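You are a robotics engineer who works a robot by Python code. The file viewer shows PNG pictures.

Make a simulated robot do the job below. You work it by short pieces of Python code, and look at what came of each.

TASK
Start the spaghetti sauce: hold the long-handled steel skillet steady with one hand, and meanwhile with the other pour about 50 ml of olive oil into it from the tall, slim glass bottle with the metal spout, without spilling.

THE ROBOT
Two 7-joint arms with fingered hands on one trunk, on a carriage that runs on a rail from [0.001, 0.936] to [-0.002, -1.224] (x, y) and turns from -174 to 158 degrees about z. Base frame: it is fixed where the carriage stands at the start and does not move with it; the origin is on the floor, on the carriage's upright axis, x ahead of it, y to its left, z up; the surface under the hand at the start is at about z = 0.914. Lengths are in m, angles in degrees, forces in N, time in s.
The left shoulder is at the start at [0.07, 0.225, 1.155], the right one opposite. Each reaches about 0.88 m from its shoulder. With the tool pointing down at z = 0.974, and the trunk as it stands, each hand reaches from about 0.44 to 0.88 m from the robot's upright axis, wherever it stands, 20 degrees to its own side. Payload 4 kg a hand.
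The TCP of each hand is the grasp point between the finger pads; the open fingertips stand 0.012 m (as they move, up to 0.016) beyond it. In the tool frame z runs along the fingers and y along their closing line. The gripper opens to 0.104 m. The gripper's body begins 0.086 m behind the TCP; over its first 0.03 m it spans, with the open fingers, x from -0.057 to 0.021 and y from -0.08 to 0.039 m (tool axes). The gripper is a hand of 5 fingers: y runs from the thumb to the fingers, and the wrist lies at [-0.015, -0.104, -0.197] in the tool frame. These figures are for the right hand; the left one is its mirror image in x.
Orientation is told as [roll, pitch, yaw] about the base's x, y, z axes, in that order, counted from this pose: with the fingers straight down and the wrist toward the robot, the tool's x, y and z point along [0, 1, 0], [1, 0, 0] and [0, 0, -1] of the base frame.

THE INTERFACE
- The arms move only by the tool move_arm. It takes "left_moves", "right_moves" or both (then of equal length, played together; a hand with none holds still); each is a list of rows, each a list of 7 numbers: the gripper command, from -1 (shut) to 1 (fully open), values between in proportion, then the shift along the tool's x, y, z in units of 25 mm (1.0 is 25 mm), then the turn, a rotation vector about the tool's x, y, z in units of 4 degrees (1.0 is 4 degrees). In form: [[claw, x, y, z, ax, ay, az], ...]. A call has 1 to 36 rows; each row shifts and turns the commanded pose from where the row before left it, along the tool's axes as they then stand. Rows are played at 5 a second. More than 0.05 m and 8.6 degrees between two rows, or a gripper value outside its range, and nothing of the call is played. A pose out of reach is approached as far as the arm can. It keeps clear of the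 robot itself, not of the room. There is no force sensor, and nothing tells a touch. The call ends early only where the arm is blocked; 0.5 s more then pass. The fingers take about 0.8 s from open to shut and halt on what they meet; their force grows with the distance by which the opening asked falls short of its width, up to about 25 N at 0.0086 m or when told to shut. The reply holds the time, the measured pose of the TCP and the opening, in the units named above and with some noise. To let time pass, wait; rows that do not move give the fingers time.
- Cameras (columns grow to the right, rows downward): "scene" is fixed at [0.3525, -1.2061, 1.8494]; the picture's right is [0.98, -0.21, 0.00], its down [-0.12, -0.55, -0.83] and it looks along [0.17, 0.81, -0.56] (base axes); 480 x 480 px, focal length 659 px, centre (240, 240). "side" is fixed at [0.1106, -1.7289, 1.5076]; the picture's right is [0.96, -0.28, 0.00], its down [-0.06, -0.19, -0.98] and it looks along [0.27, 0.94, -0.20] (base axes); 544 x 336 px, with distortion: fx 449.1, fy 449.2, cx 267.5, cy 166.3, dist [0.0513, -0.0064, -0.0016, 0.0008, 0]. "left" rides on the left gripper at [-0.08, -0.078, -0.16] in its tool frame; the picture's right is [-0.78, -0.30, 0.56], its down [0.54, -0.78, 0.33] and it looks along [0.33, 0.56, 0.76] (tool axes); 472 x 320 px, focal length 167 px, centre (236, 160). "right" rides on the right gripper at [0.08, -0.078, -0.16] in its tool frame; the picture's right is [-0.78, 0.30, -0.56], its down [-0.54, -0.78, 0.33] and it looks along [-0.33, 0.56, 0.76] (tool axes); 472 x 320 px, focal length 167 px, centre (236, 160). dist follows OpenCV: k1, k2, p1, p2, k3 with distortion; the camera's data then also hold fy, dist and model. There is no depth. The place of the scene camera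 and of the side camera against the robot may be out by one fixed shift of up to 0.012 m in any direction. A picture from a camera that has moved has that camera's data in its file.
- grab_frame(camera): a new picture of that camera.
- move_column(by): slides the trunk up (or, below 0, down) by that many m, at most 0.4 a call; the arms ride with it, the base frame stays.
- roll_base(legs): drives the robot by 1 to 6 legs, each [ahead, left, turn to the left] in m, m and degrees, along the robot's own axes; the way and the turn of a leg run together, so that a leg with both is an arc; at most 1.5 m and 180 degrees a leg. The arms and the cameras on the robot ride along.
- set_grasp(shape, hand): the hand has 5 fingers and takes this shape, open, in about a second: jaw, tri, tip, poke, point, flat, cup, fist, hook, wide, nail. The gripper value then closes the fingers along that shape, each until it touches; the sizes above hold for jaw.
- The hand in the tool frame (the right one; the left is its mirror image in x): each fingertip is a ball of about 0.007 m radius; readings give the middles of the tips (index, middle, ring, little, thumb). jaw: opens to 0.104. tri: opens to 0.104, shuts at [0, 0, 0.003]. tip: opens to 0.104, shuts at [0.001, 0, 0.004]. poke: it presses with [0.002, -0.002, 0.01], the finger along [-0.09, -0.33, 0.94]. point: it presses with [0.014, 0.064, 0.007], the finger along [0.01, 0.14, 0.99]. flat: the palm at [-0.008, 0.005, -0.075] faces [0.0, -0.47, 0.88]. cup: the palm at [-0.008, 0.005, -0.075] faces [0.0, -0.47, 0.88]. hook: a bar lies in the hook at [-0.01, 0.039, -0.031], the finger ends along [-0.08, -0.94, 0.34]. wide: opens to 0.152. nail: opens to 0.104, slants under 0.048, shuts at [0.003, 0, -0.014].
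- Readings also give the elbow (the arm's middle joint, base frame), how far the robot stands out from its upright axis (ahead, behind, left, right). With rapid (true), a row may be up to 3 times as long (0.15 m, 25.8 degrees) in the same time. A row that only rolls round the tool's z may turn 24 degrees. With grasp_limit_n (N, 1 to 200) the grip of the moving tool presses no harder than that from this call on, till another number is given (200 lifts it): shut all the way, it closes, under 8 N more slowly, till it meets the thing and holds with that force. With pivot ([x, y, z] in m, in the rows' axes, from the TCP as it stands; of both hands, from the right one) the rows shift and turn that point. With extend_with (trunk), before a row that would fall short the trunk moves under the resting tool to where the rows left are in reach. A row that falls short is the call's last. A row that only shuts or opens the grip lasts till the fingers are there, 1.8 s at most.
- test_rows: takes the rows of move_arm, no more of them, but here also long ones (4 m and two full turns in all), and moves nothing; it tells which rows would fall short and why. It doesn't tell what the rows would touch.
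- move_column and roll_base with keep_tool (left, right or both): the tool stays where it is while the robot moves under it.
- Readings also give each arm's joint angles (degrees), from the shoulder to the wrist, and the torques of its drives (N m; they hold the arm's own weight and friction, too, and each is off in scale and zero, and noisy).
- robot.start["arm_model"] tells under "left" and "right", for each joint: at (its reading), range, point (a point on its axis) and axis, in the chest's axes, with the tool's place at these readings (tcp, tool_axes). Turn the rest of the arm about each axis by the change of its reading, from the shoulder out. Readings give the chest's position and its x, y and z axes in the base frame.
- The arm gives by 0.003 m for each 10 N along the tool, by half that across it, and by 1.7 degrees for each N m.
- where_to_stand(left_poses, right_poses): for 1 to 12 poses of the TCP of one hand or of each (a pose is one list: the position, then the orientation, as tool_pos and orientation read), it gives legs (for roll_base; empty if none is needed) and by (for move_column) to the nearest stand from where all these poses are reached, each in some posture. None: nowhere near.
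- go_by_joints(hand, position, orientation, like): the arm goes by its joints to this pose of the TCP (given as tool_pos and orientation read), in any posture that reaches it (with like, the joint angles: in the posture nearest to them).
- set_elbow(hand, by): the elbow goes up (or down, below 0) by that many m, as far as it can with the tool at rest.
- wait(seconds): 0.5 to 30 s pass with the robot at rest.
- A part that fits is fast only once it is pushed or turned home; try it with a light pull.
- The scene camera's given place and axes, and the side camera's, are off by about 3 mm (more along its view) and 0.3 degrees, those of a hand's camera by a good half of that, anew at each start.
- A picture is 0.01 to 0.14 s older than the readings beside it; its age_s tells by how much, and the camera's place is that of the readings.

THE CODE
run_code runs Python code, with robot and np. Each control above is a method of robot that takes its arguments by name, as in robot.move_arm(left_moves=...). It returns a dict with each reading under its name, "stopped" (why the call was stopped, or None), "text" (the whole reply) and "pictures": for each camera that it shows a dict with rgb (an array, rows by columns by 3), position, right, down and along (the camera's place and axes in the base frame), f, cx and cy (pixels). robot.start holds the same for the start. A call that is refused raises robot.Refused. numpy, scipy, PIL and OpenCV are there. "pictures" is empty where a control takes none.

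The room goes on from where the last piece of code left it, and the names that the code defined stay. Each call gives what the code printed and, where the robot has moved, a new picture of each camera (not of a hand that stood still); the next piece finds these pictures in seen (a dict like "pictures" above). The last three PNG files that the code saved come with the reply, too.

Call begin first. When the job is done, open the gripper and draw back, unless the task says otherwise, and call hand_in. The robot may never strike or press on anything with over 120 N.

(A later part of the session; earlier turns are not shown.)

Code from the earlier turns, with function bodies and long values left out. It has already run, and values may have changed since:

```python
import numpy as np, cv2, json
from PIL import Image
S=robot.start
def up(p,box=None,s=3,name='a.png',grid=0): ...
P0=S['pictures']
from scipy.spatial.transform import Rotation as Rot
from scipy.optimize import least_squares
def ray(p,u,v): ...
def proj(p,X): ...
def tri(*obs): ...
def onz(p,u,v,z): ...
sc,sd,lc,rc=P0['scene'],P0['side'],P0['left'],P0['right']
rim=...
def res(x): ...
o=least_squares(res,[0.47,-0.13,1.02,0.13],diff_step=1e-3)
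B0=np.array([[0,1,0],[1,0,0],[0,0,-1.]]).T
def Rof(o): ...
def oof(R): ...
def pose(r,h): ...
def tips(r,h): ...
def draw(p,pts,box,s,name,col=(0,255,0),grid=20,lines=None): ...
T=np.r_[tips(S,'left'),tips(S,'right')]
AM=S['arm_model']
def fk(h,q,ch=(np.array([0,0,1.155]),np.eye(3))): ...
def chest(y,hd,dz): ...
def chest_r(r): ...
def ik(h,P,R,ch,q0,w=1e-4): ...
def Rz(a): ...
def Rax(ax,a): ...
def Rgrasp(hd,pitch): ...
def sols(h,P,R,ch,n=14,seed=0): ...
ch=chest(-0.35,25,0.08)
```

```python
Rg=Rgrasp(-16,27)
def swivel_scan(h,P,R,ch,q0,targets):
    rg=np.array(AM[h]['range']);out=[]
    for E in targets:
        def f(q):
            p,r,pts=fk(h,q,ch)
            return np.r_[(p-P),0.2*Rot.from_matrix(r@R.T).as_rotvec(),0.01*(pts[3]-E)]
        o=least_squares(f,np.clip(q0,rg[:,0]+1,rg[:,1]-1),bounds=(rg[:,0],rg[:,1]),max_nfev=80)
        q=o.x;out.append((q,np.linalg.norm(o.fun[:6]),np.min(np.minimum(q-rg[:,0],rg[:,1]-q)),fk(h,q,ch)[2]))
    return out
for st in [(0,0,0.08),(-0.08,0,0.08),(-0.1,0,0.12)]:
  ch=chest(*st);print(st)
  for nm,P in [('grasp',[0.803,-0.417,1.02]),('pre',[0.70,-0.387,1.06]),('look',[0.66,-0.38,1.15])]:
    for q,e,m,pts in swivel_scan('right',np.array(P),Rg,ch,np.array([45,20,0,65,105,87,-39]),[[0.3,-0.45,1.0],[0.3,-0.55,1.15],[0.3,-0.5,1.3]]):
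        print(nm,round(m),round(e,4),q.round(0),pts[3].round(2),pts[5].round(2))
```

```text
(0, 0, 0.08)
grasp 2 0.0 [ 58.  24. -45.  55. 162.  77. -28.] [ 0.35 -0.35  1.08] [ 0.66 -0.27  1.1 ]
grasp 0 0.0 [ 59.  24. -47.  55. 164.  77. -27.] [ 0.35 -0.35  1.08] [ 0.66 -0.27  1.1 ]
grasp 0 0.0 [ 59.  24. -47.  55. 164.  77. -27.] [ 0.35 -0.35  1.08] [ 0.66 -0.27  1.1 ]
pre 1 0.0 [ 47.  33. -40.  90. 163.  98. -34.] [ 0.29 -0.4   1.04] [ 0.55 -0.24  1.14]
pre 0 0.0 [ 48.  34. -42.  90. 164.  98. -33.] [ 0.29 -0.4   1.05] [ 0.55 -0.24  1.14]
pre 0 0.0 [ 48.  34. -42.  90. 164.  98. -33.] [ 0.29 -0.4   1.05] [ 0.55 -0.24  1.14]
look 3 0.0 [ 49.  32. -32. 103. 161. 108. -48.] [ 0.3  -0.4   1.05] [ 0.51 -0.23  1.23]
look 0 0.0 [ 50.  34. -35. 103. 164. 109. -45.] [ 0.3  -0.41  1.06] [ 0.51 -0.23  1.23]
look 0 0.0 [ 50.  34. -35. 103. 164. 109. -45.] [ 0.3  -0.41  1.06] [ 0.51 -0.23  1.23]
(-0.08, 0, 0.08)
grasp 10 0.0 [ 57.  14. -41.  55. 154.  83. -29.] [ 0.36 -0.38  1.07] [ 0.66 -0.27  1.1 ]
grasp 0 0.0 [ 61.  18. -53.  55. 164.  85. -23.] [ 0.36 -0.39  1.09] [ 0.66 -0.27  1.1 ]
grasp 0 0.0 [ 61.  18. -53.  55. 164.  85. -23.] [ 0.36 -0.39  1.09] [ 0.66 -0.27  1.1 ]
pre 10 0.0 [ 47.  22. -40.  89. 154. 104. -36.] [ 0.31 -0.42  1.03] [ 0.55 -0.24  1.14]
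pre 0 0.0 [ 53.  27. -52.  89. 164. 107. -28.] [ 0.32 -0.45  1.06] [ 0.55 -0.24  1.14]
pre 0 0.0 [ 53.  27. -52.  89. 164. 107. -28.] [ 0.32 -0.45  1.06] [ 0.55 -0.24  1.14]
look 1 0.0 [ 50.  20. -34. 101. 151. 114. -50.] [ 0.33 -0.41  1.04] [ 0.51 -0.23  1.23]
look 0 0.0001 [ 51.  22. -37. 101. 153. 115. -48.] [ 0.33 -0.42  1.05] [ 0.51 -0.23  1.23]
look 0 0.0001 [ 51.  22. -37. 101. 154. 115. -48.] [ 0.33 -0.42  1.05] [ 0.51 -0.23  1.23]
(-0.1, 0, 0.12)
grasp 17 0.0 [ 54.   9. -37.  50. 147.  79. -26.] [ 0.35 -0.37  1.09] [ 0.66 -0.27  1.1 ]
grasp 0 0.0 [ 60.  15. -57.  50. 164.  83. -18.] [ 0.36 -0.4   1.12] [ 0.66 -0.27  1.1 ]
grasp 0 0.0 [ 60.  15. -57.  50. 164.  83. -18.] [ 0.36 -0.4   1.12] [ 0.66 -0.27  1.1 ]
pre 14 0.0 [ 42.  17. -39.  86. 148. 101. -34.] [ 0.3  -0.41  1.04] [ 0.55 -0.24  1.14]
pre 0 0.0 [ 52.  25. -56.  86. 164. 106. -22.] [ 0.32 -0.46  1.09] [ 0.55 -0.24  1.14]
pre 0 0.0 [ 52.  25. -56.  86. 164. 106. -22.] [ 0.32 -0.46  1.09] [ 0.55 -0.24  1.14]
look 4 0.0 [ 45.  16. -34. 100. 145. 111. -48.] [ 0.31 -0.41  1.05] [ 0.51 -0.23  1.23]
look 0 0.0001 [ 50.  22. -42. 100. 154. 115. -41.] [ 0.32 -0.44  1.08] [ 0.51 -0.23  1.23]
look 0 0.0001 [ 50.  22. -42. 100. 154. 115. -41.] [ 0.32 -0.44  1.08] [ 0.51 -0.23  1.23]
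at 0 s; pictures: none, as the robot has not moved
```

```python
o_,d_=ray(sd,271,13);print('hood corner',o_+d_*(-0.35-o_[1])/d_[1])
ch=chest(0,0,0.1)
qB=np.array([55,25,-45,70,-18,-77,150.])
for nm,P,R in [('grasp',[0.803,-0.417,1.02],Rg),('pre',[0.72,-0.393,1.045],Rg),('lift',[0.79,-0.413,1.12],Rg),('look',[0.55,-0.42,1.22],Rgrasp(25,27)),('look2',[0.64,-0.40,1.15],Rgrasp(0,27))]:
    for q,e,m,pts in swivel_scan('right',np.array(P),R,ch,qB,[[0.3,-0.4,1.0],[0.3,-0.55,1.1],[0.3,-0.55,1.2]]):
        print(nm,round(m),round(e,4),q.round(0),pts[3].round(2),pts[5].round(2))
def track(h,poses,ch,q0):
    q=np.array(q0,float);out=[];rg=np.array(AM[h]['range']);mid=rg.mean(1);half=(rg[:,1]-rg[:,0])/2
    for P,R in poses:
        qp=q.copy()
        def f(x):
            p,r,_=fk(h,x,ch)
            return np.r_[(p-P),0.2*Rot.from_matrix(r@R.T).as_rotvec(),2e-3*np.radians(x-qp),2e-3*((x-mid)/half)**5]
        o=least_squares(f,np.clip(q,rg[:,0]+.01,rg[:,1]-.01),bounds=(rg[:,0],rg[:,1]),max_nfev=40);q=o.x
        out.append((q.copy(),np.linalg.norm(o.fun[:6]),np.min(np.minimum(q-rg[:,0],rg[:,1]-q)),fk(h,q,ch)[2]))
    return out
PAN=np.array([0.462,-0.124,1.023])
def pourpose(psi,phi,th,tip,L=0.155,pitch=27):
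    d=np.array([np.cos(np.radians(phi)),np.sin(np.radians(phi)),0]);M=Rax(np.cross([0,0,1],d),th)
    return np.array(tip)-M@np.array([0,0,L]),M@Rgrasp(psi,pitch)
def tipz(th): return np.interp(th,[0,30,60,80,90,120],[1.31,1.29,1.21,1.13,1.10,1.075])
for st in [(-0.35,15,0.15),(-0.3,0,0.15)]:
 ch2=chest(*st)
 for psi,phi in [(20,100),(40,100),(40,120),(60,120),(60,140)]:
    d=np.array([np.cos(np.radians(phi)),np.sin(np.radians(phi)),0])
    ths=np.arange(0,121,15)
    ps=[pourpose(psi,phi,t,np.r_[(PAN-d*(0.02+0.155*(1-np.sin(np.radians(min(t,90))))))[:2],tipz(t)]) for t in ths]
    q0=swivel_scan('right',*ps[0],ch2,qB,[[0.25,-0.75,1.15]])[0][0]
    o=track('right',ps,ch2,q0)
    print(st,psi,phi,'marg',[round(a[2]) for a in o],'err',round(max(a[1] for a in o),4))
    for i in (0,4,7): print('    ',o[i][0].round(0),'el',o[i][3][3].round(2),'wr',o[i][3][5].round(2),'cam',(ps[i][0]+ps[i][1]@[0.08,-0.078,-0.16]).round(2))
```

```text
hood corner [ 0.5223 -0.35    1.6851]
grasp 22 0.0 [ 54.  20. -36.  53. -26. -74. 150.] [ 0.34 -0.33  1.08] [ 0.66 -0.27  1.1 ]
grasp 7 0.0 [ 67.  28. -71.  53.   0. -77. 165.] [ 0.36 -0.37  1.14] [ 0.66 -0.27  1.1 ]
grasp 0 0.0 [ 74.  30. -88.  53.  12. -76. 172.] [ 0.36 -0.37  1.17] [ 0.66 -0.27  1.1 ]
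pre 25 0.0 [ 42.  27. -33.  83. -25. -90. 144.] [ 0.29 -0.37  1.04] [ 0.57 -0.24  1.12]
pre 6 0.0 [ 62.  40. -69.  83.   0. -95. 166.] [ 0.31 -0.43  1.13] [ 0.57 -0.24  1.12]
pre 0 0.0 [ 70.  42. -81.  83.   8. -94. 172.] [ 0.32 -0.44  1.16] [ 0.57 -0.24  1.12]
lift 32 0.0 [ 57.  21. -29.  65. -26. -83. 136.] [ 0.35 -0.34  1.09] [ 0.64 -0.26  1.2 ]
lift 18 0.0 [ 70.  32. -63.  65.  -0. -87. 154.] [ 0.35 -0.39  1.16] [ 0.64 -0.26  1.2 ]
lift 9 0.0 [ 80.  35. -83.  65.  13. -86. 163.] [ 0.36 -0.4   1.21] [ 0.64 -0.26  1.2 ]
look 16 0.0 [ 30.  22.  26. 128.  19. -95.  72.] [ 0.24 -0.36  0.99] [ 0.34 -0.4   1.3 ]
look 16 0.0 [ 17.  48.  18. 128.  31. -83.  98.] [ 0.15 -0.48  1.05] [ 0.34 -0.4   1.3 ]
look 16 0.0 [  8.  64.  16. 128.  35. -73. 113.] [ 0.11 -0.53  1.12] [ 0.34 -0.4   1.3 ]
look2 25 0.0 [ 31.  29.  -8. 114. -15. -90. 113.] [ 0.24 -0.39  1.01] [ 0.46 -0.3   1.23]
look2 22 0.0 [ 46.  55. -40. 114.   4. -93. 143.] [ 0.23 -0.5   1.12] [ 0.46 -0.3   1.23]
look2 13 0.0 [ 71.  64. -73. 114.  14. -90. 159.] [ 0.23 -0.52  1.21] [ 0.46 -0.3   1.23]
(-0.35, 15, 0.15) 20 100 marg [10, 13, 14, 18, 21, 25, 30, 33, 32] err 0.0
     [  14.  -11.  -46.  126.  -69. -105.  111.] el [ 0.2  -0.45  0.99] wr [ 0.29 -0.26  1.23] cam [ 0.37 -0.26  1.3 ]
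     [ 10.  -2. -53. 112. -97. -89.  84.] el [ 0.18 -0.5   0.97] wr [ 0.28 -0.23  1.11] cam [ 0.35 -0.17  1.15]
     [   9.   10.  -57.  109. -107.  -74.   60.] el [ 0.2  -0.57  0.97] wr [ 0.29 -0.27  1.04] cam [ 0.35 -0.19  1.03]
(-0.35, 15, 0.15) 40 100 marg [7, 10, 12, 16, 20, 25, 27, 28, 27] err 0.0
     [  22.    9.  -49.  137.  -39. -106.  115.] el [ 0.27 -0.55  1.  ] wr [ 0.29 -0.33  1.23] cam [ 0.36 -0.3   1.3 ]
     [ 12.  -0. -52. 124. -75. -90.  63.] el [ 0.2  -0.51  0.97] wr [ 0.27 -0.27  1.17] cam [ 0.34 -0.19  1.19]
     [ 12.   5. -57. 116. -87. -80.  35.] el [ 0.21 -0.54  0.97] wr [ 0.27 -0.26  1.11] cam [ 0.34 -0.18  1.08]
(-0.35, 15, 0.15) 40 120 marg [8, 13, 19, 25, 28, 33, 37, 35, 32] err 0.0
     [  38.   18.  -55.  127.  -23. -107.  131.] el [ 0.36 -0.58  1.06] wr [ 0.34 -0.31  1.23] cam [ 0.42 -0.28  1.3 ]
     [ 25.  17. -61. 116. -70. -85.  92.] el [ 0.29 -0.59  1.01] wr [ 0.33 -0.29  1.11] cam [ 0.37 -0.2   1.15]
     [ 28.  26. -69. 109. -88. -71.  76.] el [ 0.31 -0.64  1.03] wr [ 0.35 -0.32  1.04] cam [ 0.38 -0.22  1.03]
(-0.35, 15, 0.15) 60 120 marg [12, 12, 13, 15, 18, 22, 25, 25, 24] err 0.0
     [ 41.  35. -54. 132.  -2. -85. 132.] el [ 0.36 -0.67  1.1 ] wr [ 0.37 -0.38  1.23] cam [ 0.43 -0.33  1.3 ]
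     [ 43.  28. -70. 126. -36. -94.  86.] el [ 0.37 -0.63  1.08] wr [ 0.33 -0.32  1.17] cam [ 0.37 -0.23  1.19]
     [ 41.  27. -78. 119. -58. -85.  54.] el [ 0.36 -0.63  1.07] wr [ 0.33 -0.31  1.11] cam [ 0.37 -0.22  1.08]
(-0.35, 15, 0.15) 60 140 marg [23, 24, 25, 28, 31, 37, 42, 42, 40] err 0.0
     [ 47.  29. -55. 121.  -1. -81. 131.] el [ 0.39 -0.64  1.1 ] wr [ 0.41 -0.34  1.23] cam [ 0.48 -0.29  1.3 ]
     [ 45.  30. -75. 113. -51. -74. 111.] el [ 0.38 -0.64  1.09] wr [ 0.39 -0.32  1.11] cam [ 0.4  -0.23  1.15]
     [ 49.  34. -86. 102. -82. -66. 101.] el [ 0.38 -0.66  1.11] wr [ 0.42 -0.35  1.04] cam [ 0.42 -0.24  1.03]
(-0.3, 0, 0.15) 20 100 marg [10, 14, 15, 19, 22, 27, 30, 34, 34] err 0.0
     [  20.   -8.  -54.  123.  -56. -105.  114.] el [ 0.2  -0.46  1.  ] wr [ 0.29 -0.26  1.23] cam [ 0.37 -0.26  1.3 ]
     [ 15.  -1. -63. 110. -88. -87.  86.] el [ 0.17 -0.5   0.98] wr [ 0.28 -0.23  1.11] cam [ 0.35 -0.17  1.15]
     [  18.   11.  -68.  107. -100.  -73.   64.] el [ 0.18 -0.57  0.99] wr [ 0.29 -0.27  1.04] cam [ 0.35 -0.19  1.03]
(-0.3, 0, 0.15) 40 100 marg [7, 7, 11, 17, 22, 26, 30, 29, 29] err 0.0
     [  46.   19.  -69.  134.  -16. -108.  137.] el [ 0.31 -0.62  1.08] wr [ 0.29 -0.33  1.23] cam [ 0.36 -0.3   1.3 ]
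     [ 23.   4. -63. 122. -61. -93.  68.] el [ 0.21 -0.53  1.  ] wr [ 0.27 -0.27  1.17] cam [ 0.34 -0.19  1.19]
     [ 22.   7. -69. 115. -77. -81.  39.] el [ 0.2  -0.55  0.99] wr [ 0.27 -0.26  1.11] cam [ 0.34 -0.18  1.08]
(-0.3, 0, 0.15) 40 120 marg [15, 15, 17, 22, 27, 32, 35, 39, 37] err 0.0
     [  52.   17.  -68.  122.  -10. -100.  140.] el [ 0.33 -0.61  1.11] wr [ 0.34 -0.31  1.23] cam [ 0.42 -0.28  1.3 ]
     [ 41.  16. -79. 112. -58. -88. 101.] el [ 0.29 -0.6   1.06] wr [ 0.33 -0.29  1.11] cam [ 0.37 -0.2   1.15]
     [ 44.  22. -88. 105. -81. -75.  84.] el [ 0.29 -0.64  1.07] wr [ 0.35 -0.32  1.04] cam [ 0.38 -0.22  1.03]
(-0.3, 0, 0.15) 60 120 marg [19, 19, 19, 21, 23, 26, 29, 29, 28] err 0.0
     [ 53.  30. -66. 125.   5. -75. 134.] el [ 0.32 -0.68  1.13] wr [ 0.37 -0.38  1.23] cam [ 0.43 -0.33  1.3 ]
     [ 58.  24. -85. 121. -27. -88.  97.] el [ 0.34 -0.64  1.14] wr [ 0.33 -0.32  1.17] cam [ 0.37 -0.23  1.19]
     [ 57.  22. -95. 115. -50. -84.  65.] el [ 0.34 -0.63  1.13] wr [ 0.33 -0.31  1.11] cam [ 0.37 -0.22  1.08]
(-0.3, 0, 0.15) 60 140 marg [31, 31, 31, 34, 37, 44, 46, 47, 48] err 0.0
     [ 57.  23. -67. 113.   6. -71. 133.] el [ 0.34 -0.64  1.14] wr [ 0.41 -0.34  1.23] cam [ 0.48 -0.29  1.3 ]
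     [ 53.  23. -84. 107. -49. -66. 117.] el [ 0.33 -0.64  1.11] wr [ 0.39 -0.32  1.11] cam [ 0.4  -0.23  1.15]
     [ 56.  24. -94.  95. -83. -62. 111.] el [ 0.33 -0.64  1.13] wr [ 0.42 -0.35  1.04] cam [ 0.42 -0.24  1.03]
at 0 s; pictures: none, as the robot has not moved
```

```python
ch=chest(0,0,0.0)
Pl=np.array([0.56,-0.46,1.2]);Rl=Rgrasp(20,27)
for q,e,m,pts in swivel_scan('right',Pl,Rl,ch,np.array([17,48,18,128,31,-83,98]),[[0.2,-0.55,1.1],[0.15,-0.55,1.2],[0.15,-0.55,1.3]]):
    print(round(m),round(e,4),q.round(0),pts[3].round(2),pts[5].round(2))
    qs=np.array(S['right_joint angles'])
    for s in np.linspace(0,1,9):
        p,R,pp=fk('right',qs+(q-qs)*s,ch);print('     ',p.round(2),pp[3].round(2),pp[5].round(2))
print(oof(Rl))
```

```text
24 0.0 [ 30.  69.   7. 120.  41. -81. 111.] [ 0.15 -0.54  1.06] [ 0.35 -0.42  1.28]
      [ 0.36 -0.38  1.31] [ 0.02 -0.52  1.32] [ 0.25 -0.4   1.51]
      [ 0.4  -0.29  1.35] [ 0.03 -0.54  1.29] [ 0.26 -0.42  1.48]
      [ 0.41 -0.26  1.43] [ 0.04 -0.55  1.26] [ 0.28 -0.44  1.45]
      [ 0.43 -0.3   1.51] [ 0.06 -0.56  1.22] [ 0.29 -0.45  1.42]
      [ 0.46 -0.38  1.53] [ 0.07 -0.56  1.19] [ 0.3  -0.45  1.39]
      [ 0.5  -0.46  1.48] [ 0.09 -0.56  1.16] [ 0.32 -0.45  1.36]
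      [ 0.54 -0.49  1.4 ] [ 0.11 -0.56  1.12] [ 0.33 -0.45  1.33]
      [ 0.56 -0.49  1.3 ] [ 0.13 -0.55  1.09] [ 0.34 -0.44  1.3 ]
      [ 0.56 -0.46  1.2 ] [ 0.15 -0.54  1.06] [ 0.35 -0.42  1.28]
9 0.0 [-57.  90.  80. 120.  48. -65. 127.] [ 0.09 -0.57  1.16] [ 0.35 -0.42  1.28]
      [ 0.36 -0.38  1.31] [ 0.02 -0.52  1.32] [ 0.25 -0.4   1.51]
      [ 0.4  -0.27  1.33] [ 0.05 -0.53  1.31] [ 0.29 -0.39  1.48]
      [ 0.43 -0.2   1.4 ] [ 0.08 -0.54  1.29] [ 0.31 -0.38  1.45]
      [ 0.46 -0.2   1.46] [ 0.1  -0.54  1.27] [ 0.33 -0.38  1.42]
      [ 0.51 -0.26  1.47] [ 0.11 -0.55  1.25] [ 0.35 -0.39  1.39]
      [ 0.55 -0.32  1.44] [ 0.12 -0.56  1.22] [ 0.36 -0.39  1.36]
      [ 0.58 -0.37  1.37] [ 0.11 -0.56  1.2 ] [ 0.36 -0.4   1.33]
      [ 0.58 -0.42  1.29] [ 0.1  -0.56  1.18] [ 0.36 -0.41  1.3 ]
      [ 0.56 -0.46  1.2 ] [ 0.09 -0.57  1.16] [ 0.35 -0.42  1.28]
0 0.0 [-66.  90.  89. 120.  48. -65. 127.] [ 0.09 -0.57  1.16] [ 0.35 -0.42  1.28]
      [ 0.36 -0.38  1.31] [ 0.02 -0.52  1.32] [ 0.25 -0.4   1.51]
      [ 0.4  -0.26  1.33] [ 0.06 -0.53  1.31] [ 0.29 -0.39  1.48]
      [ 0.43 -0.19  1.4 ] [ 0.08 -0.54  1.29] [ 0.32 -0.38  1.45]
      [ 0.46 -0.2   1.46] [ 0.11 -0.54  1.27] [ 0.34 -0.38  1.42]
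      [ 0.51 -0.25  1.47] [ 0.12 -0.55  1.25] [ 0.35 -0.38  1.39]
      [ 0.56 -0.32  1.43] [ 0.12 -0.56  1.22] [ 0.36 -0.39  1.36]
      [ 0.58 -0.37  1.37] [ 0.12 -0.56  1.2 ] [ 0.36 -0.4   1.33]
      [ 0.58 -0.41  1.29] [ 0.11 -0.56  1.18] [ 0.36 -0.41  1.3 ]
      [ 0.56 -0.46  1.2 ] [ 0.09 -0.57  1.16] [ 0.35 -0.42  1.28]
[ 63.   0. -70.]
at 0 s; pictures: none, as the robot has not moved
```

```python
def show(r,hands=('left','right')):
    print('t',r['clock'],'stopped',r['stopped'],'base',r['robot x, y, heading'],'chest',r['chest position'])
    for h in hands:
        print(h,r[h+'_tool_pos'],r[h+'_orientation'],'w',r[h+'_gripper_width'],'q',r[h+'_joint angles'],'el',r[h+'_elbow'])
Pl=np.array([0.53,-0.48,1.2])
q=swivel_scan('right',Pl,Rl,ch,np.array([30,69,7,120,41,-81,111]),[[0.15,-0.55,1.08]])[0][0];print(q)
r=robot.go_by_joints(hand='right',position=Pl.tolist(),orientation=oof(Rl).tolist(),like=q.tolist());show(r);print(r['text'][:600])
```

```text
[ 15.1924  69.5791  24.2147 121.8961  45.1812 -80.573  107.7201]
t 6.3 stopped None base [-0.0019, -0.0012, -0.1] chest [-0.0006, -0.0001, 1.1549]
left [0.4504, 0.0344, 1.251] [-0.2, -0.1, 0.1] w 0.1039 q [117.9, 22.6, -67.1, 103.6, 86.0, -110.7, 78.7] el [0.35, 0.3409, 1.3085]
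right [0.5284, -0.4792, 1.1995] [63.1, -0.3, -70.1] w 0.1037 q [30.9, 115.1, -22.7, 122.1, 51.9, -43.5, 143.4] el [0.0135, -0.538, 1.2811]
clock: 6.3
left_tool_pos: [0.4504, 0.0344, 1.251]
left_orientation: [-0.2, -0.1, 0.1]
left_gripper_width: 0.1039
left_shape: jaw
left_fingertips: [[-0.0056, 0.0586, 0.003], [0.01, 0.0591, 0.0041], [0.0278, 0.06, 0.0002], [0.043, 0.0566, -0.0193], [0.0003, -0.0599, 0.0018]]
left_joint angles: [117.9, 22.6, -67.1, 103.6, 86.0, -110.7, 78.7]
left_joint torques: [19.69, 0.65, 4.9, -2.76, -0.49, 0.22, 0.01]
left_elbow: [0.35, 0.3409, 1.3085]
right_tool_pos: [0.5284, -0.4792, 1.1995]
right_orientation: [63.1, -0.3, -70.1]
right_gripper_width: 0.1037
right_shape: jaw
right_fingertips: [[0.006, 0.0579
at 6 s; pictures: scene, right, side
```

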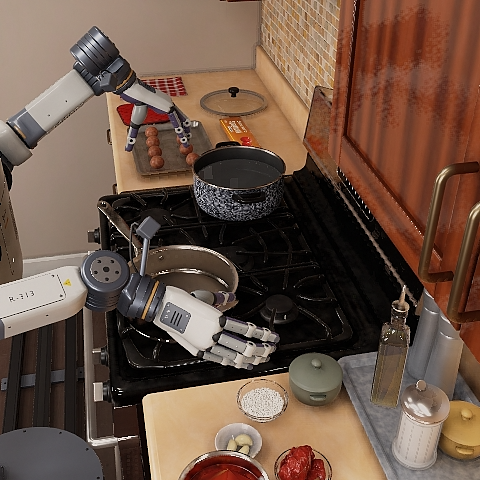

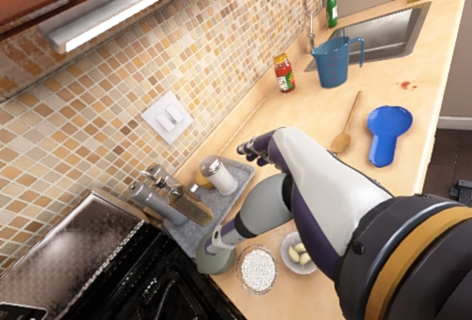

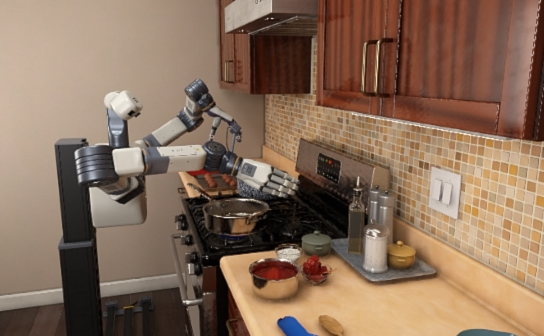

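```python
from scipy.spatial.transform import Slerp
def interp(a,b,step=0.02,ang=5,n=None,ease=False):
    (P0_,R0_),(P1,R1)=a,b
    P0_=np.array(P0_,float);P1=np.array(P1,float)
    rv=Rot.from_matrix(R0_.T@R1).as_rotvec()
    if n is None: n=max(1,int(np.ceil(max(np.linalg.norm(P1-P0_)/step,np.degrees(np.linalg.norm(rv))/ang)*(1.5 if ease else 1))))
    ss=np.arange(1,n+1)/n
    if ease: ss=3*ss**2-2*ss**3
    return [(P0_+(P1-P0_)*s,R0_@Rot.from_rotvec(rv*s).as_matrix()) for s in ss]
def rows(start,poses,g):
    P,R=start;out=[]
    for i,(p,r_) in enumerate(poses):
        gg=g[i] if hasattr(g,'__len__') else g
        out.append([float(gg)]+(R.T@(p-P)/0.025).tolist()+(np.degrees(Rot.from_matrix(R.T@r_).as_rotvec())/4).tolist())
        P,R=p,r_
    return out
G={'left':1.0,'right':1.0}
def go(h,way,step=0.02,ang=5,g=None,ease=False,test=False,**kw):
    global r
    if g is not None and not test: G[h]=g
    cur=pose(r,h);ps=[];c=cur
    for w in way:
        ps+=interp(c,w,step,ang,ease=ease);c=ps[-1]
    rw=rows(cur,ps,G[h])
    if test:
        t=robot.test_rows(**{h+'_moves':rw[:36]});print(t['text']);return
    for i in range(0,len(rw),36):
        r=robot.move_arm(**{h+'_moves':rw[i:i+36]},**kw)
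        if r['stopped']: print('STOPPED',r['stopped']);break
    show(r,(h,));return r
def grab(c):
    return robot.grab_frame(camera=c)['pictures'][c]
views={'l1':seen['right']}
r=robot.move_column(by=0.1,keep_tool='right');show(r)
go('right',[([0.63,-0.42,1.14],Rgrasp(10,22))],test=True)
go('right',[([0.63,-0.42,1.14],Rgrasp(10,22))],ease=True)
views['l2']=grab('right')
up(views['l2'],(90,90,290,290),5,'a.png',20)
```

```text
t 8.4 stopped None base [-0.0019, -0.0012, -0.1] chest [-0.0001, -0.0006, 1.2522]
left [0.4504, 0.035, 1.3506] [-0.2, -0.1, 0.1] w 0.1039 q [118.1, 22.6, -67.2, 103.3, 86.1, -110.7, 78.5] el [0.3496, 0.3396, 1.4055]
right [0.5292, -0.4802, 1.1989] [63.0, -0.3, -70.1] w 0.1037 q [35.2, 108.3, -41.0, 126.2, 27.5, -43.2, 158.1] el [0.0273, -0.5508, 1.3392]
every row is in reach
right fingertips at the last pose, as now bent (base frame): [[0.646, -0.476, 1.145], [0.641, -0.478, 1.129], [0.631, -0.479, 1.115], [0.607, -0.481, 1.108], [0.622, -0.361, 1.141]]
t 10.7 stopped None base [-0.0019, -0.0012, -0.1] chest [0.0002, -0.0006, 1.2523]
right [0.6307, -0.4184, 1.1391] [67.8, 0.6, -79.8] w 0.1037 q [38.5, 67.9, -38.5, 116.7, 7.7, -72.6, 150.3] el [0.1688, -0.5377, 1.1524]
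at 11 s; pictures: scene, right, left, side, a.png
```

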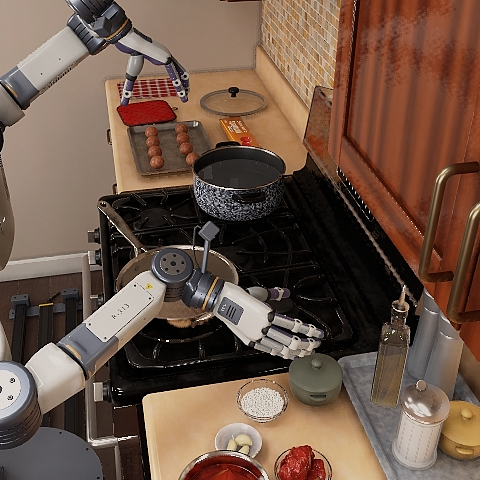

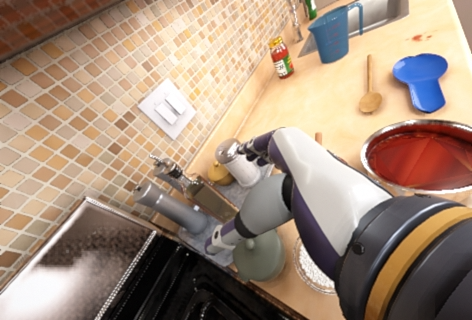

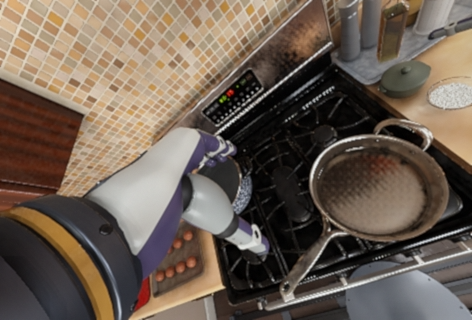

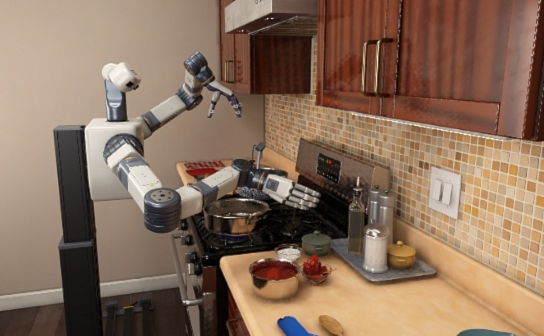

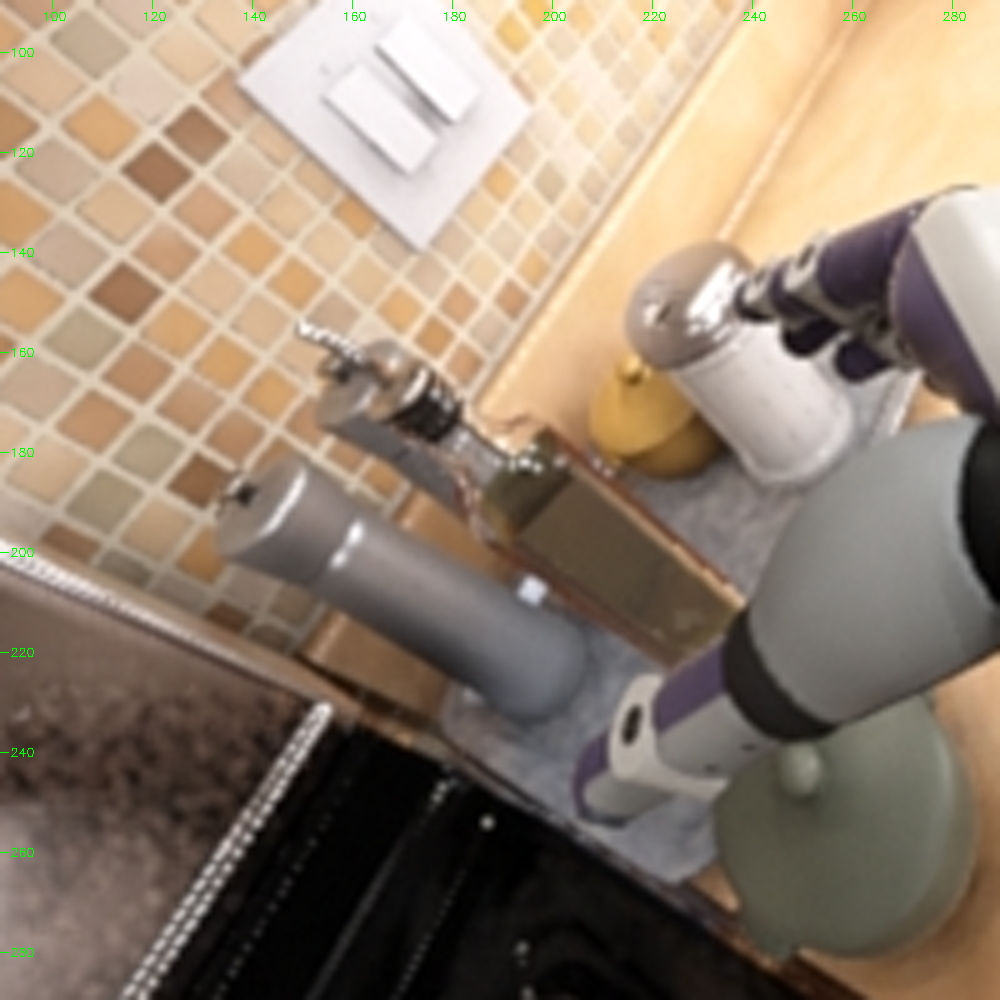

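```python
def virt(p,target,f=1200,size=(600,900),upv=(0,0,1),frames=None):
    o=np.array(p['position']);a=np.array(target)-o;a/=np.linalg.norm(a)
    rt=np.cross(a,upv);rt/=np.linalg.norm(rt);dn=np.cross(a,rt)
    W,H=size;u,v=np.meshgrid(np.arange(W),np.arange(H))
    D=a+((u-W/2)/f)[...,None]*rt+((v-H/2)/f)[...,None]*dn
    uv=proj(p,o+D.reshape(-1,3)).reshape(H,W,2).astype(np.float32)
    im=cv2.remap(p['rgb'],uv[...,0],uv[...,1],cv2.INTER_CUBIC)
    return dict(position=o,right=rt,down=dn,along=a,f=f,cx=W/2,cy=H/2,rgb=im)
def avg(c,n=4):
    L=[grab(c) for i in range(n)];p=dict(L[0])
    p['rgb']=np.mean([l['rgb'] for l in L],0).round().astype(np.uint8)
    for k in('position','right','down','along'): p[k]=np.mean([l[k] for l in L],0)
    return p
go('right',[([0.71,-0.39,1.09],Rg)],test=True)
go('right',[([0.71,-0.39,1.09],Rg)],ease=True)
views['l3']=avg('right');views['sc']=avg('scene');views['sd']=avg('side')
V3=virt(views['l3'],[0.803,-0.415,1.05],f=1100,size=(800,1000));up(V3,None,1,'a.png',50)
V2=virt(views['l2'],[0.803,-0.415,1.05],f=1300,size=(800,1000));up(V2,None,1,'b.png',50)
```

```text
every row is in reach
right fingertips at the last pose, as now bent (base frame): [[0.699, -0.449, 1.096], [0.692, -0.448, 1.081], [0.681, -0.445, 1.067], [0.659, -0.436, 1.063], [0.728, -0.335, 1.091]]
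t 12.7 stopped None base [-0.0019, -0.0012, -0.1] chest [-0.0003, 0.0007, 1.2562]
right [0.7108, -0.3918, 1.0895] [63.3, -0.5, -106.3] w 0.1037 q [52.7, 36.0, -47.9, 88.0, -11.6, -98.1, 150.3] el [0.3036, -0.4144, 1.0936]
at 13 s; pictures: scene, right, side, a.png, b.png
```

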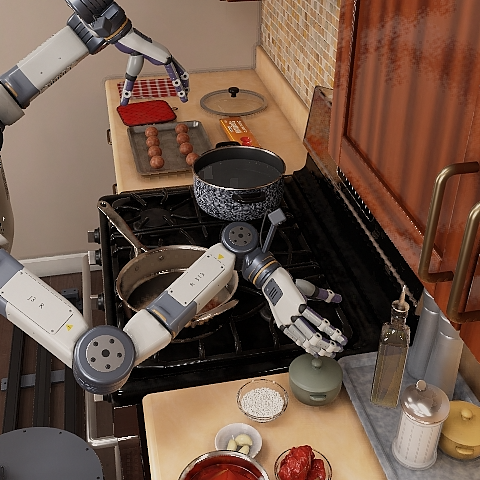

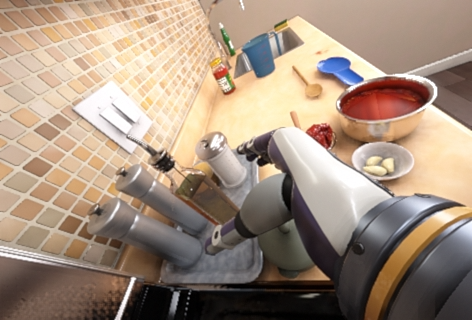

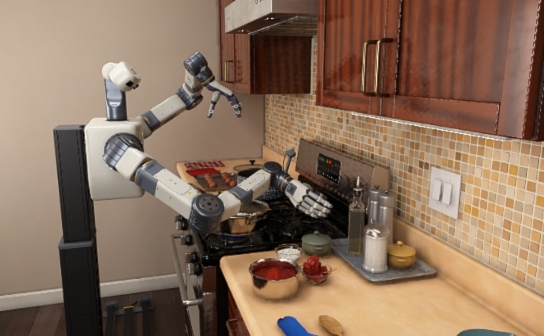

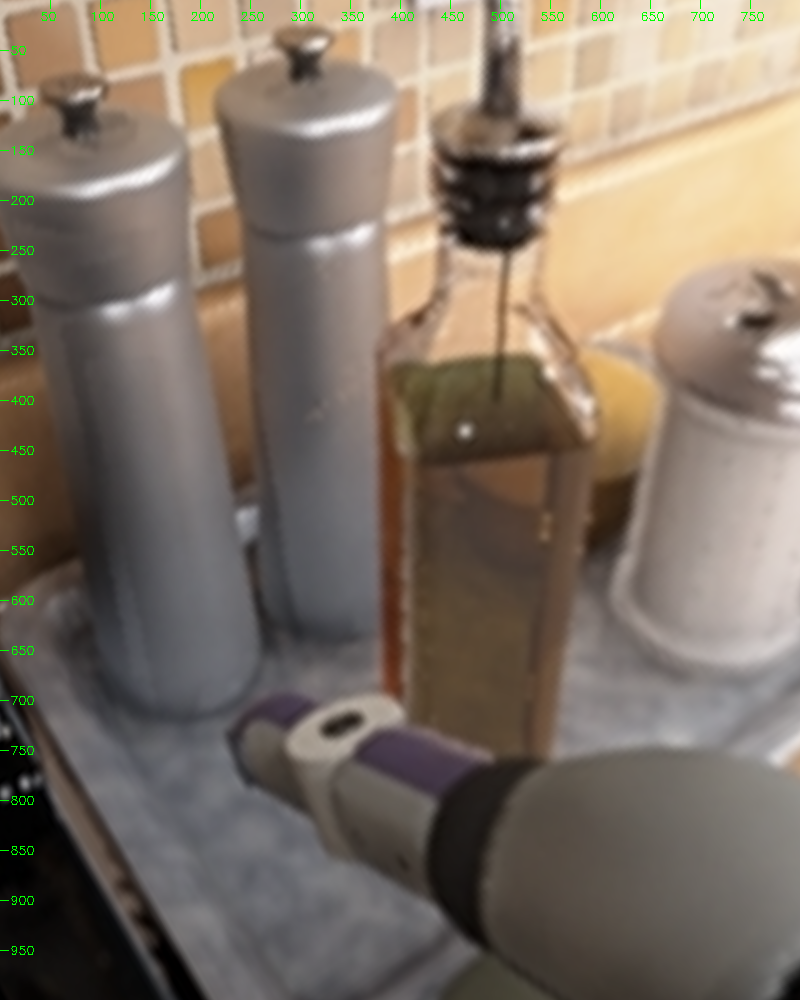

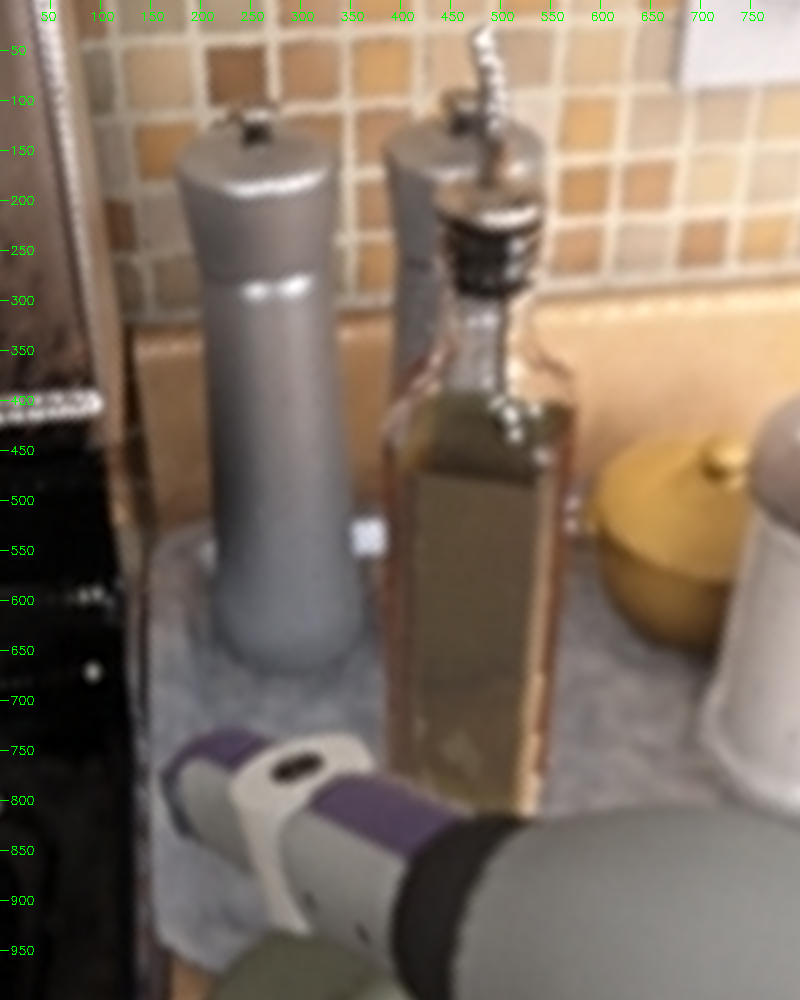

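```python
views['L1']=avg('left')
V3=virt(views['l3'],[0.80,-0.435,1.10],f=800,size=(900,900));up(V3,None,1,'a.png',50)
V1=virt(views['l1'],[0.80,-0.435,1.04],f=1400,size=(900,900));up(V1,None,1,'b.png',50)
V0=virt(P0['right'],[0.80,-0.435,1.04],f=2000,size=(900,900));up(V0,None,1,'c.png',50)
```

```text
at 13 s; pictures: a.png, b.png, c.png
```

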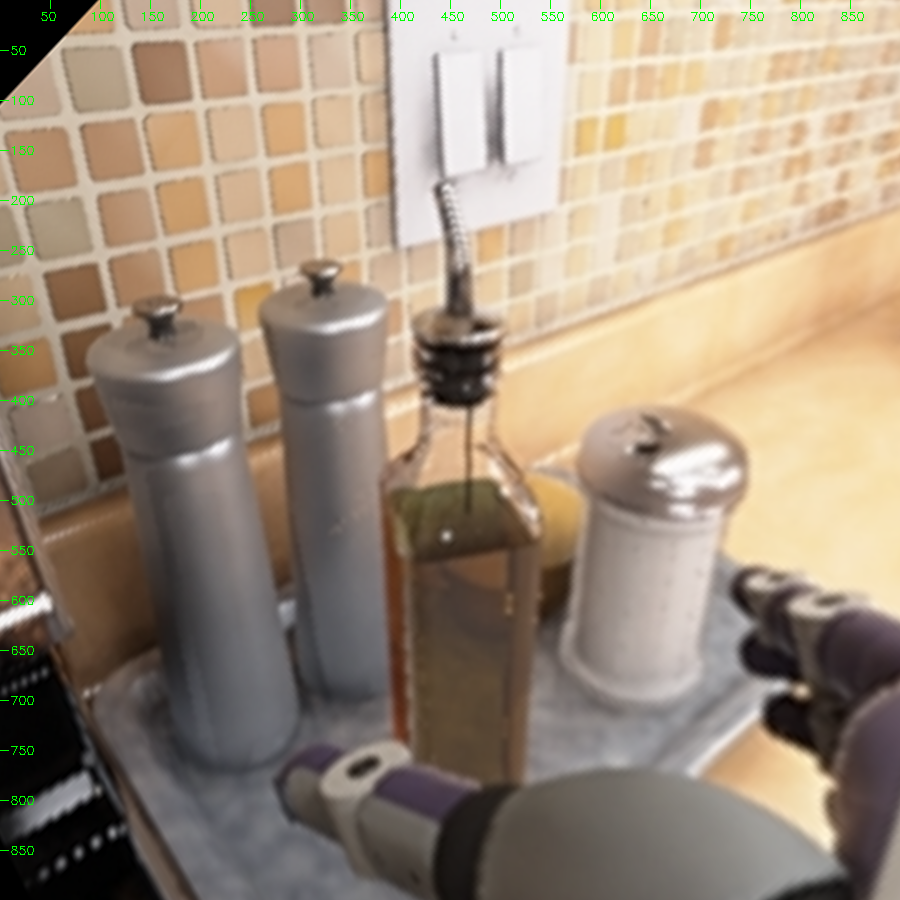

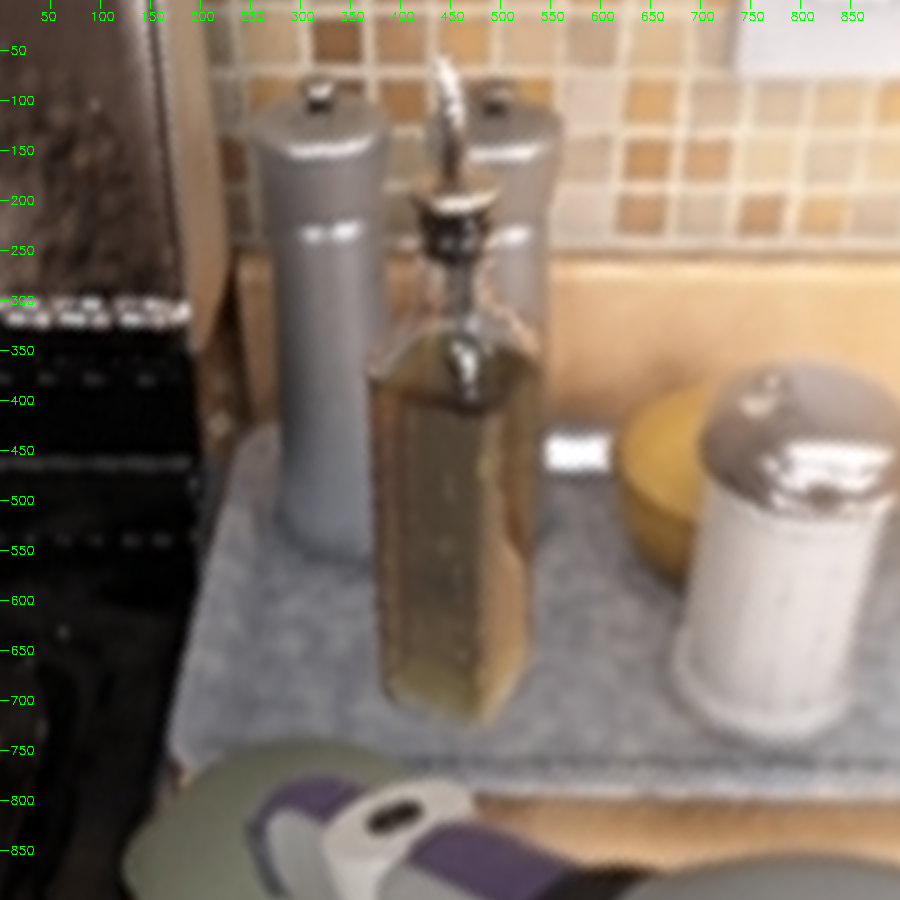

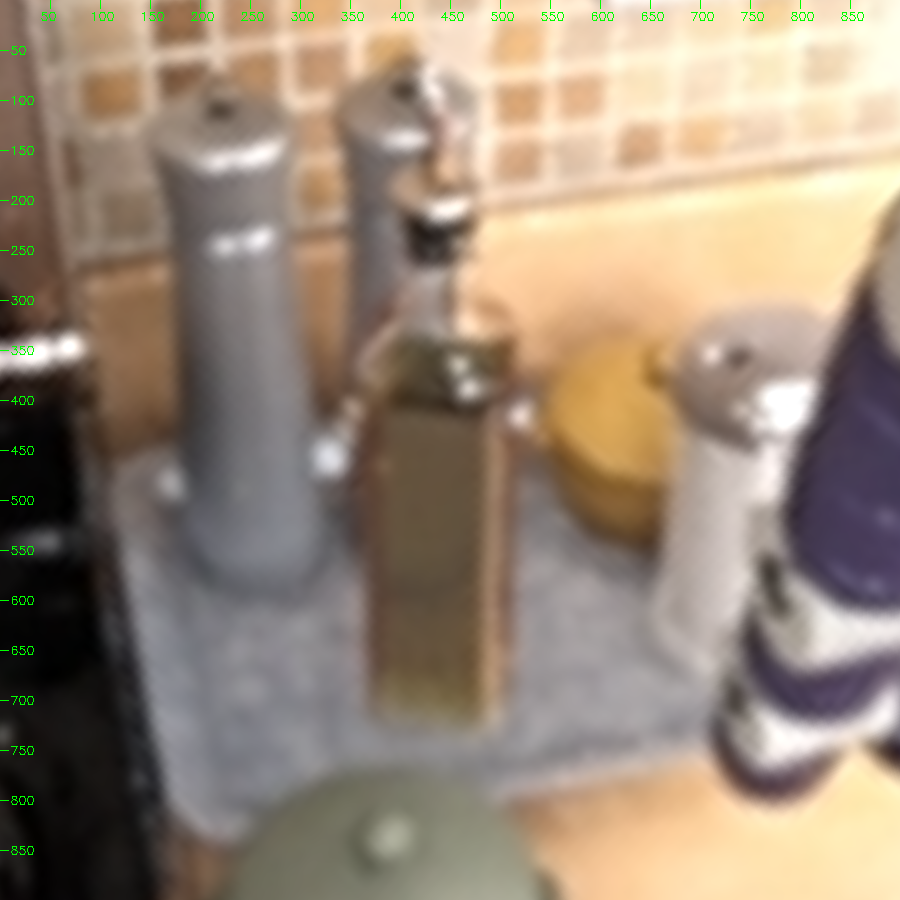

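```python
obs={'cap':[(V3,459,326),(V1,454,190),(V0,436,193),(V2,490,200),(sc,400,305),(sd,357.3,188.5)],
'tip':[(V3,444,184),(V1,442,60),(V0,425,66),(V2,482,32),(sc,404.3,285),(sd,358,176)],
'mill1':[(V3,158,307),(V1,318,88),(V2,254,112),(sd,376,186)],
'mill2':[(V3,320,269),(V1,497,88),(V2,463,100),(sd,385.7,191.5)],
'green':[(V0,388,838),(views['l2'],249.3,243.5),(sc,316,362.5),(sd,316.5,232),(views['L1'],406,66)],
'yellow':[(V2,722,460),(V0,663,360),(sc,466,413),(sd,399.3,242.5)]}
for k,o_ in obs.items():
    print(k,tri(*[a for a in o_ if a[0] is not sc and a[0] is not sd]))
def shifted(p,s,rv=np.zeros(3)):
    q=dict(p);q['position']=np.array(p['position'])+s;M=Rot.from_rotvec(rv).as_matrix()
    for k in('right','down','along'): q[k]=M@p[k]
    return q
names=list(obs)
def resb(x):
    a=shifted(sc,x[:3]+x[3:6],x[9:12]);b=shifted(sd,x[:3]+x[6:9],x[12:15]);out=[x[:3]/0.008,x[3:9]/0.003,x[9:15]/np.radians(0.25)]
    for i,k in enumerate(names):
        X=x[15+3*i:18+3*i]
        for p,u,v in obs[k]:
            pp=a if p is sc else b if p is sd else p
            sig=0.6 if (p is sc or p is sd) else p['f']/167*0.7
            out.append((proj(pp,X)[0]-[u,v])/sig)
    # finger tips
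    Tl,Tr=tips(S,'left'),tips(S,'right')
    for cam,X,uv in [(a,Tl[4],(128.2,148.3)),(a,Tr[4],(80.5,241.7)),(a,Tl[0],(186,144.5)),(b,Tr[4],(199.7,142.5)),(b,Tl[4],(209.7,141))]:
        out.append((proj(cam,X)[0]-uv)/1.0)
    return np.concatenate(out)
x0=np.r_[np.zeros(15),np.concatenate([tri(*obs[k])[0] for k in names])]
o=least_squares(resb,x0,loss='soft_l1');xb=o.x;print(xb[:15],np.abs(o.fun).max(),o.fun.round(1))
for i,k in enumerate(names): print(k,xb[15+3*i:18+3*i])
def SC(p): return shifted(p,xb[:3]+xb[3:6],xb[9:12])
def SD(p): return shifted(p,xb[:3]+xb[6:9],xb[12:15])
```

```text
cap (array([ 0.7972, -0.4346,  1.1443]), [array([-3.8, -0.2]), array([-5.5, -0.9]), array([15. ,  1.5]), array([-8.2, -0.7])])
tip (array([ 0.8008, -0.4318,  1.1852]), [array([-4.9, -0.4]), array([-2.9, -2.4]), array([13.9,  6.5]), array([-8.9, -4.8])])
mill1 (array([ 0.8977, -0.3844,  1.134 ]), [array([ 0.4, -0.1]), array([0.8, 0.3]), array([-1.4, -0.4])])
mill2 (array([ 0.8974, -0.4507,  1.1342]), [array([-0.5, -1.1]), array([0. , 1.6]), array([ 0.1, -0.4])])
green (array([ 0.6777, -0.3864,  0.9952]), [array([  9.3, -10.5]), array([-2.1,  0.3]), array([0.6, 2.1])])
yellow (array([ 0.8413, -0.5297,  1.0288]), [array([-4.5, -8. ]), array([4.3, 7. ])])
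[ 0.0043 -0.0032  0.0024  0.0002 -0.0023  0.0001  0.0004  0.0016  0.0003 -0.0027 -0.0015  0.0001  0.0022 -0.0024  0.0002] 4.403798674578935 [ 0.5 -0.4  0.3  0.1 -0.8  0.   0.1  0.5  0.1 -0.6 -0.3  0.   0.5 -0.6  0.  -0.5 -0.4 -0.  -0.2  2.3  0.  -0.5 -0.2 -0.2  0.8 -0.4  0.1 -0.2  0.1
  0.4 -0.2  2.3  0.8 -0.4 -0.6 -0.1 -0.1 -0.   0.4  0.2  0.1  0.1  0.1 -0.3  0.   0.2 -0.3  0.1  0.1 -0.1  0.6 -0.   0.3  0.4 -1.7  1.7 -0.2 -0.9
  0.4  0.4  0.2 -0.2 -0.5  0.9  4.4 -0.2 -0.1  2.   0.7  0.4 -0.3 -0.6  0.4 -0.3 -0.3 -0.  -0.1 -0.3 -0.1  0.9  0.8  0.4  0.6]
cap [ 0.7981 -0.4362  1.144 ]
tip [ 0.801  -0.4334  1.1847]
mill1 [ 0.8974 -0.3843  1.134 ]
mill2 [ 0.8963 -0.4504  1.134 ]
green [ 0.6783 -0.388   0.9899]
yellow [ 0.8885 -0.5544  0.9911]
at 13 s; pictures: none, as the robot has not moved
```

```python
def sq(c,w,yaw,z,cr=0.003):
    pts=[]
    for k in range(4):
        cc=Rz(90*k)@np.array([w/2-cr,w/2-cr,0])
        for a in np.linspace(0,90,4): pts.append(cc+Rz(90*k+a)@np.array([cr,0,0]))
    pts.append(pts[0]);return np.array(pts)@Rz(yaw).T+[c[0],c[1],z]
def boxlines(c,w,yaw,zs):
    return [sq(c,w,yaw,z) for z in zs]
BC=np.array([0.798,-0.436])
for z in (0.92,0.925,0.93): print(z,onz(V1,385,695,z),onz(V1,478,725,z),onz(V1,530,655,z))
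print(onz(SC(sc),370.5,404,0.925),onz(SC(sc),396,407.5,0.925))
for z in (1.075,1.08): print('lev',z,onz(V3,412,561,z),onz(V3,532,543,z),onz(V3,392,493,z),onz(V3,495,478,z))
L=boxlines(BC,0.046,-25,[0.925,1.0])+[sq(BC,0.041,-25,1.078)]
draw(V3,None,(300,150,650,850),1.5,'a.png',grid=50,lines=L)
draw(V1,None,(300,50,650,750),1.5,'b.png',grid=50,lines=L)
draw(SC(views['sc']),None,(350,275,440,420),7,'c.png',grid=10,lines=L)
```

```text
0.92 [ 0.7926 -0.4088  0.92  ] [ 0.7773 -0.4465  0.92  ] [ 0.816  -0.4682  0.92  ]
0.925 [ 0.788  -0.4092  0.925 ] [ 0.7729 -0.4465  0.925 ] [ 0.8112 -0.4679  0.925 ]
0.93 [ 0.7834 -0.4096  0.93  ] [ 0.7685 -0.4464  0.93  ] [ 0.8063 -0.4676  0.93  ]
[ 0.7677 -0.4482  0.925 ] [ 0.8101 -0.4658  0.925 ]
lev 1.075 [ 0.7878 -0.4086  1.075 ] [ 0.7696 -0.444   1.075 ] [ 0.8227 -0.4272  1.075 ] [ 0.8059 -0.4619  1.075 ]
lev 1.08 [ 0.7828 -0.4048  1.08  ] [ 0.7651 -0.4391  1.08  ] [ 0.8166 -0.4228  1.08  ] [ 0.8003 -0.4564  1.08  ]
at 13 s; pictures: a.png, b.png, c.png
```

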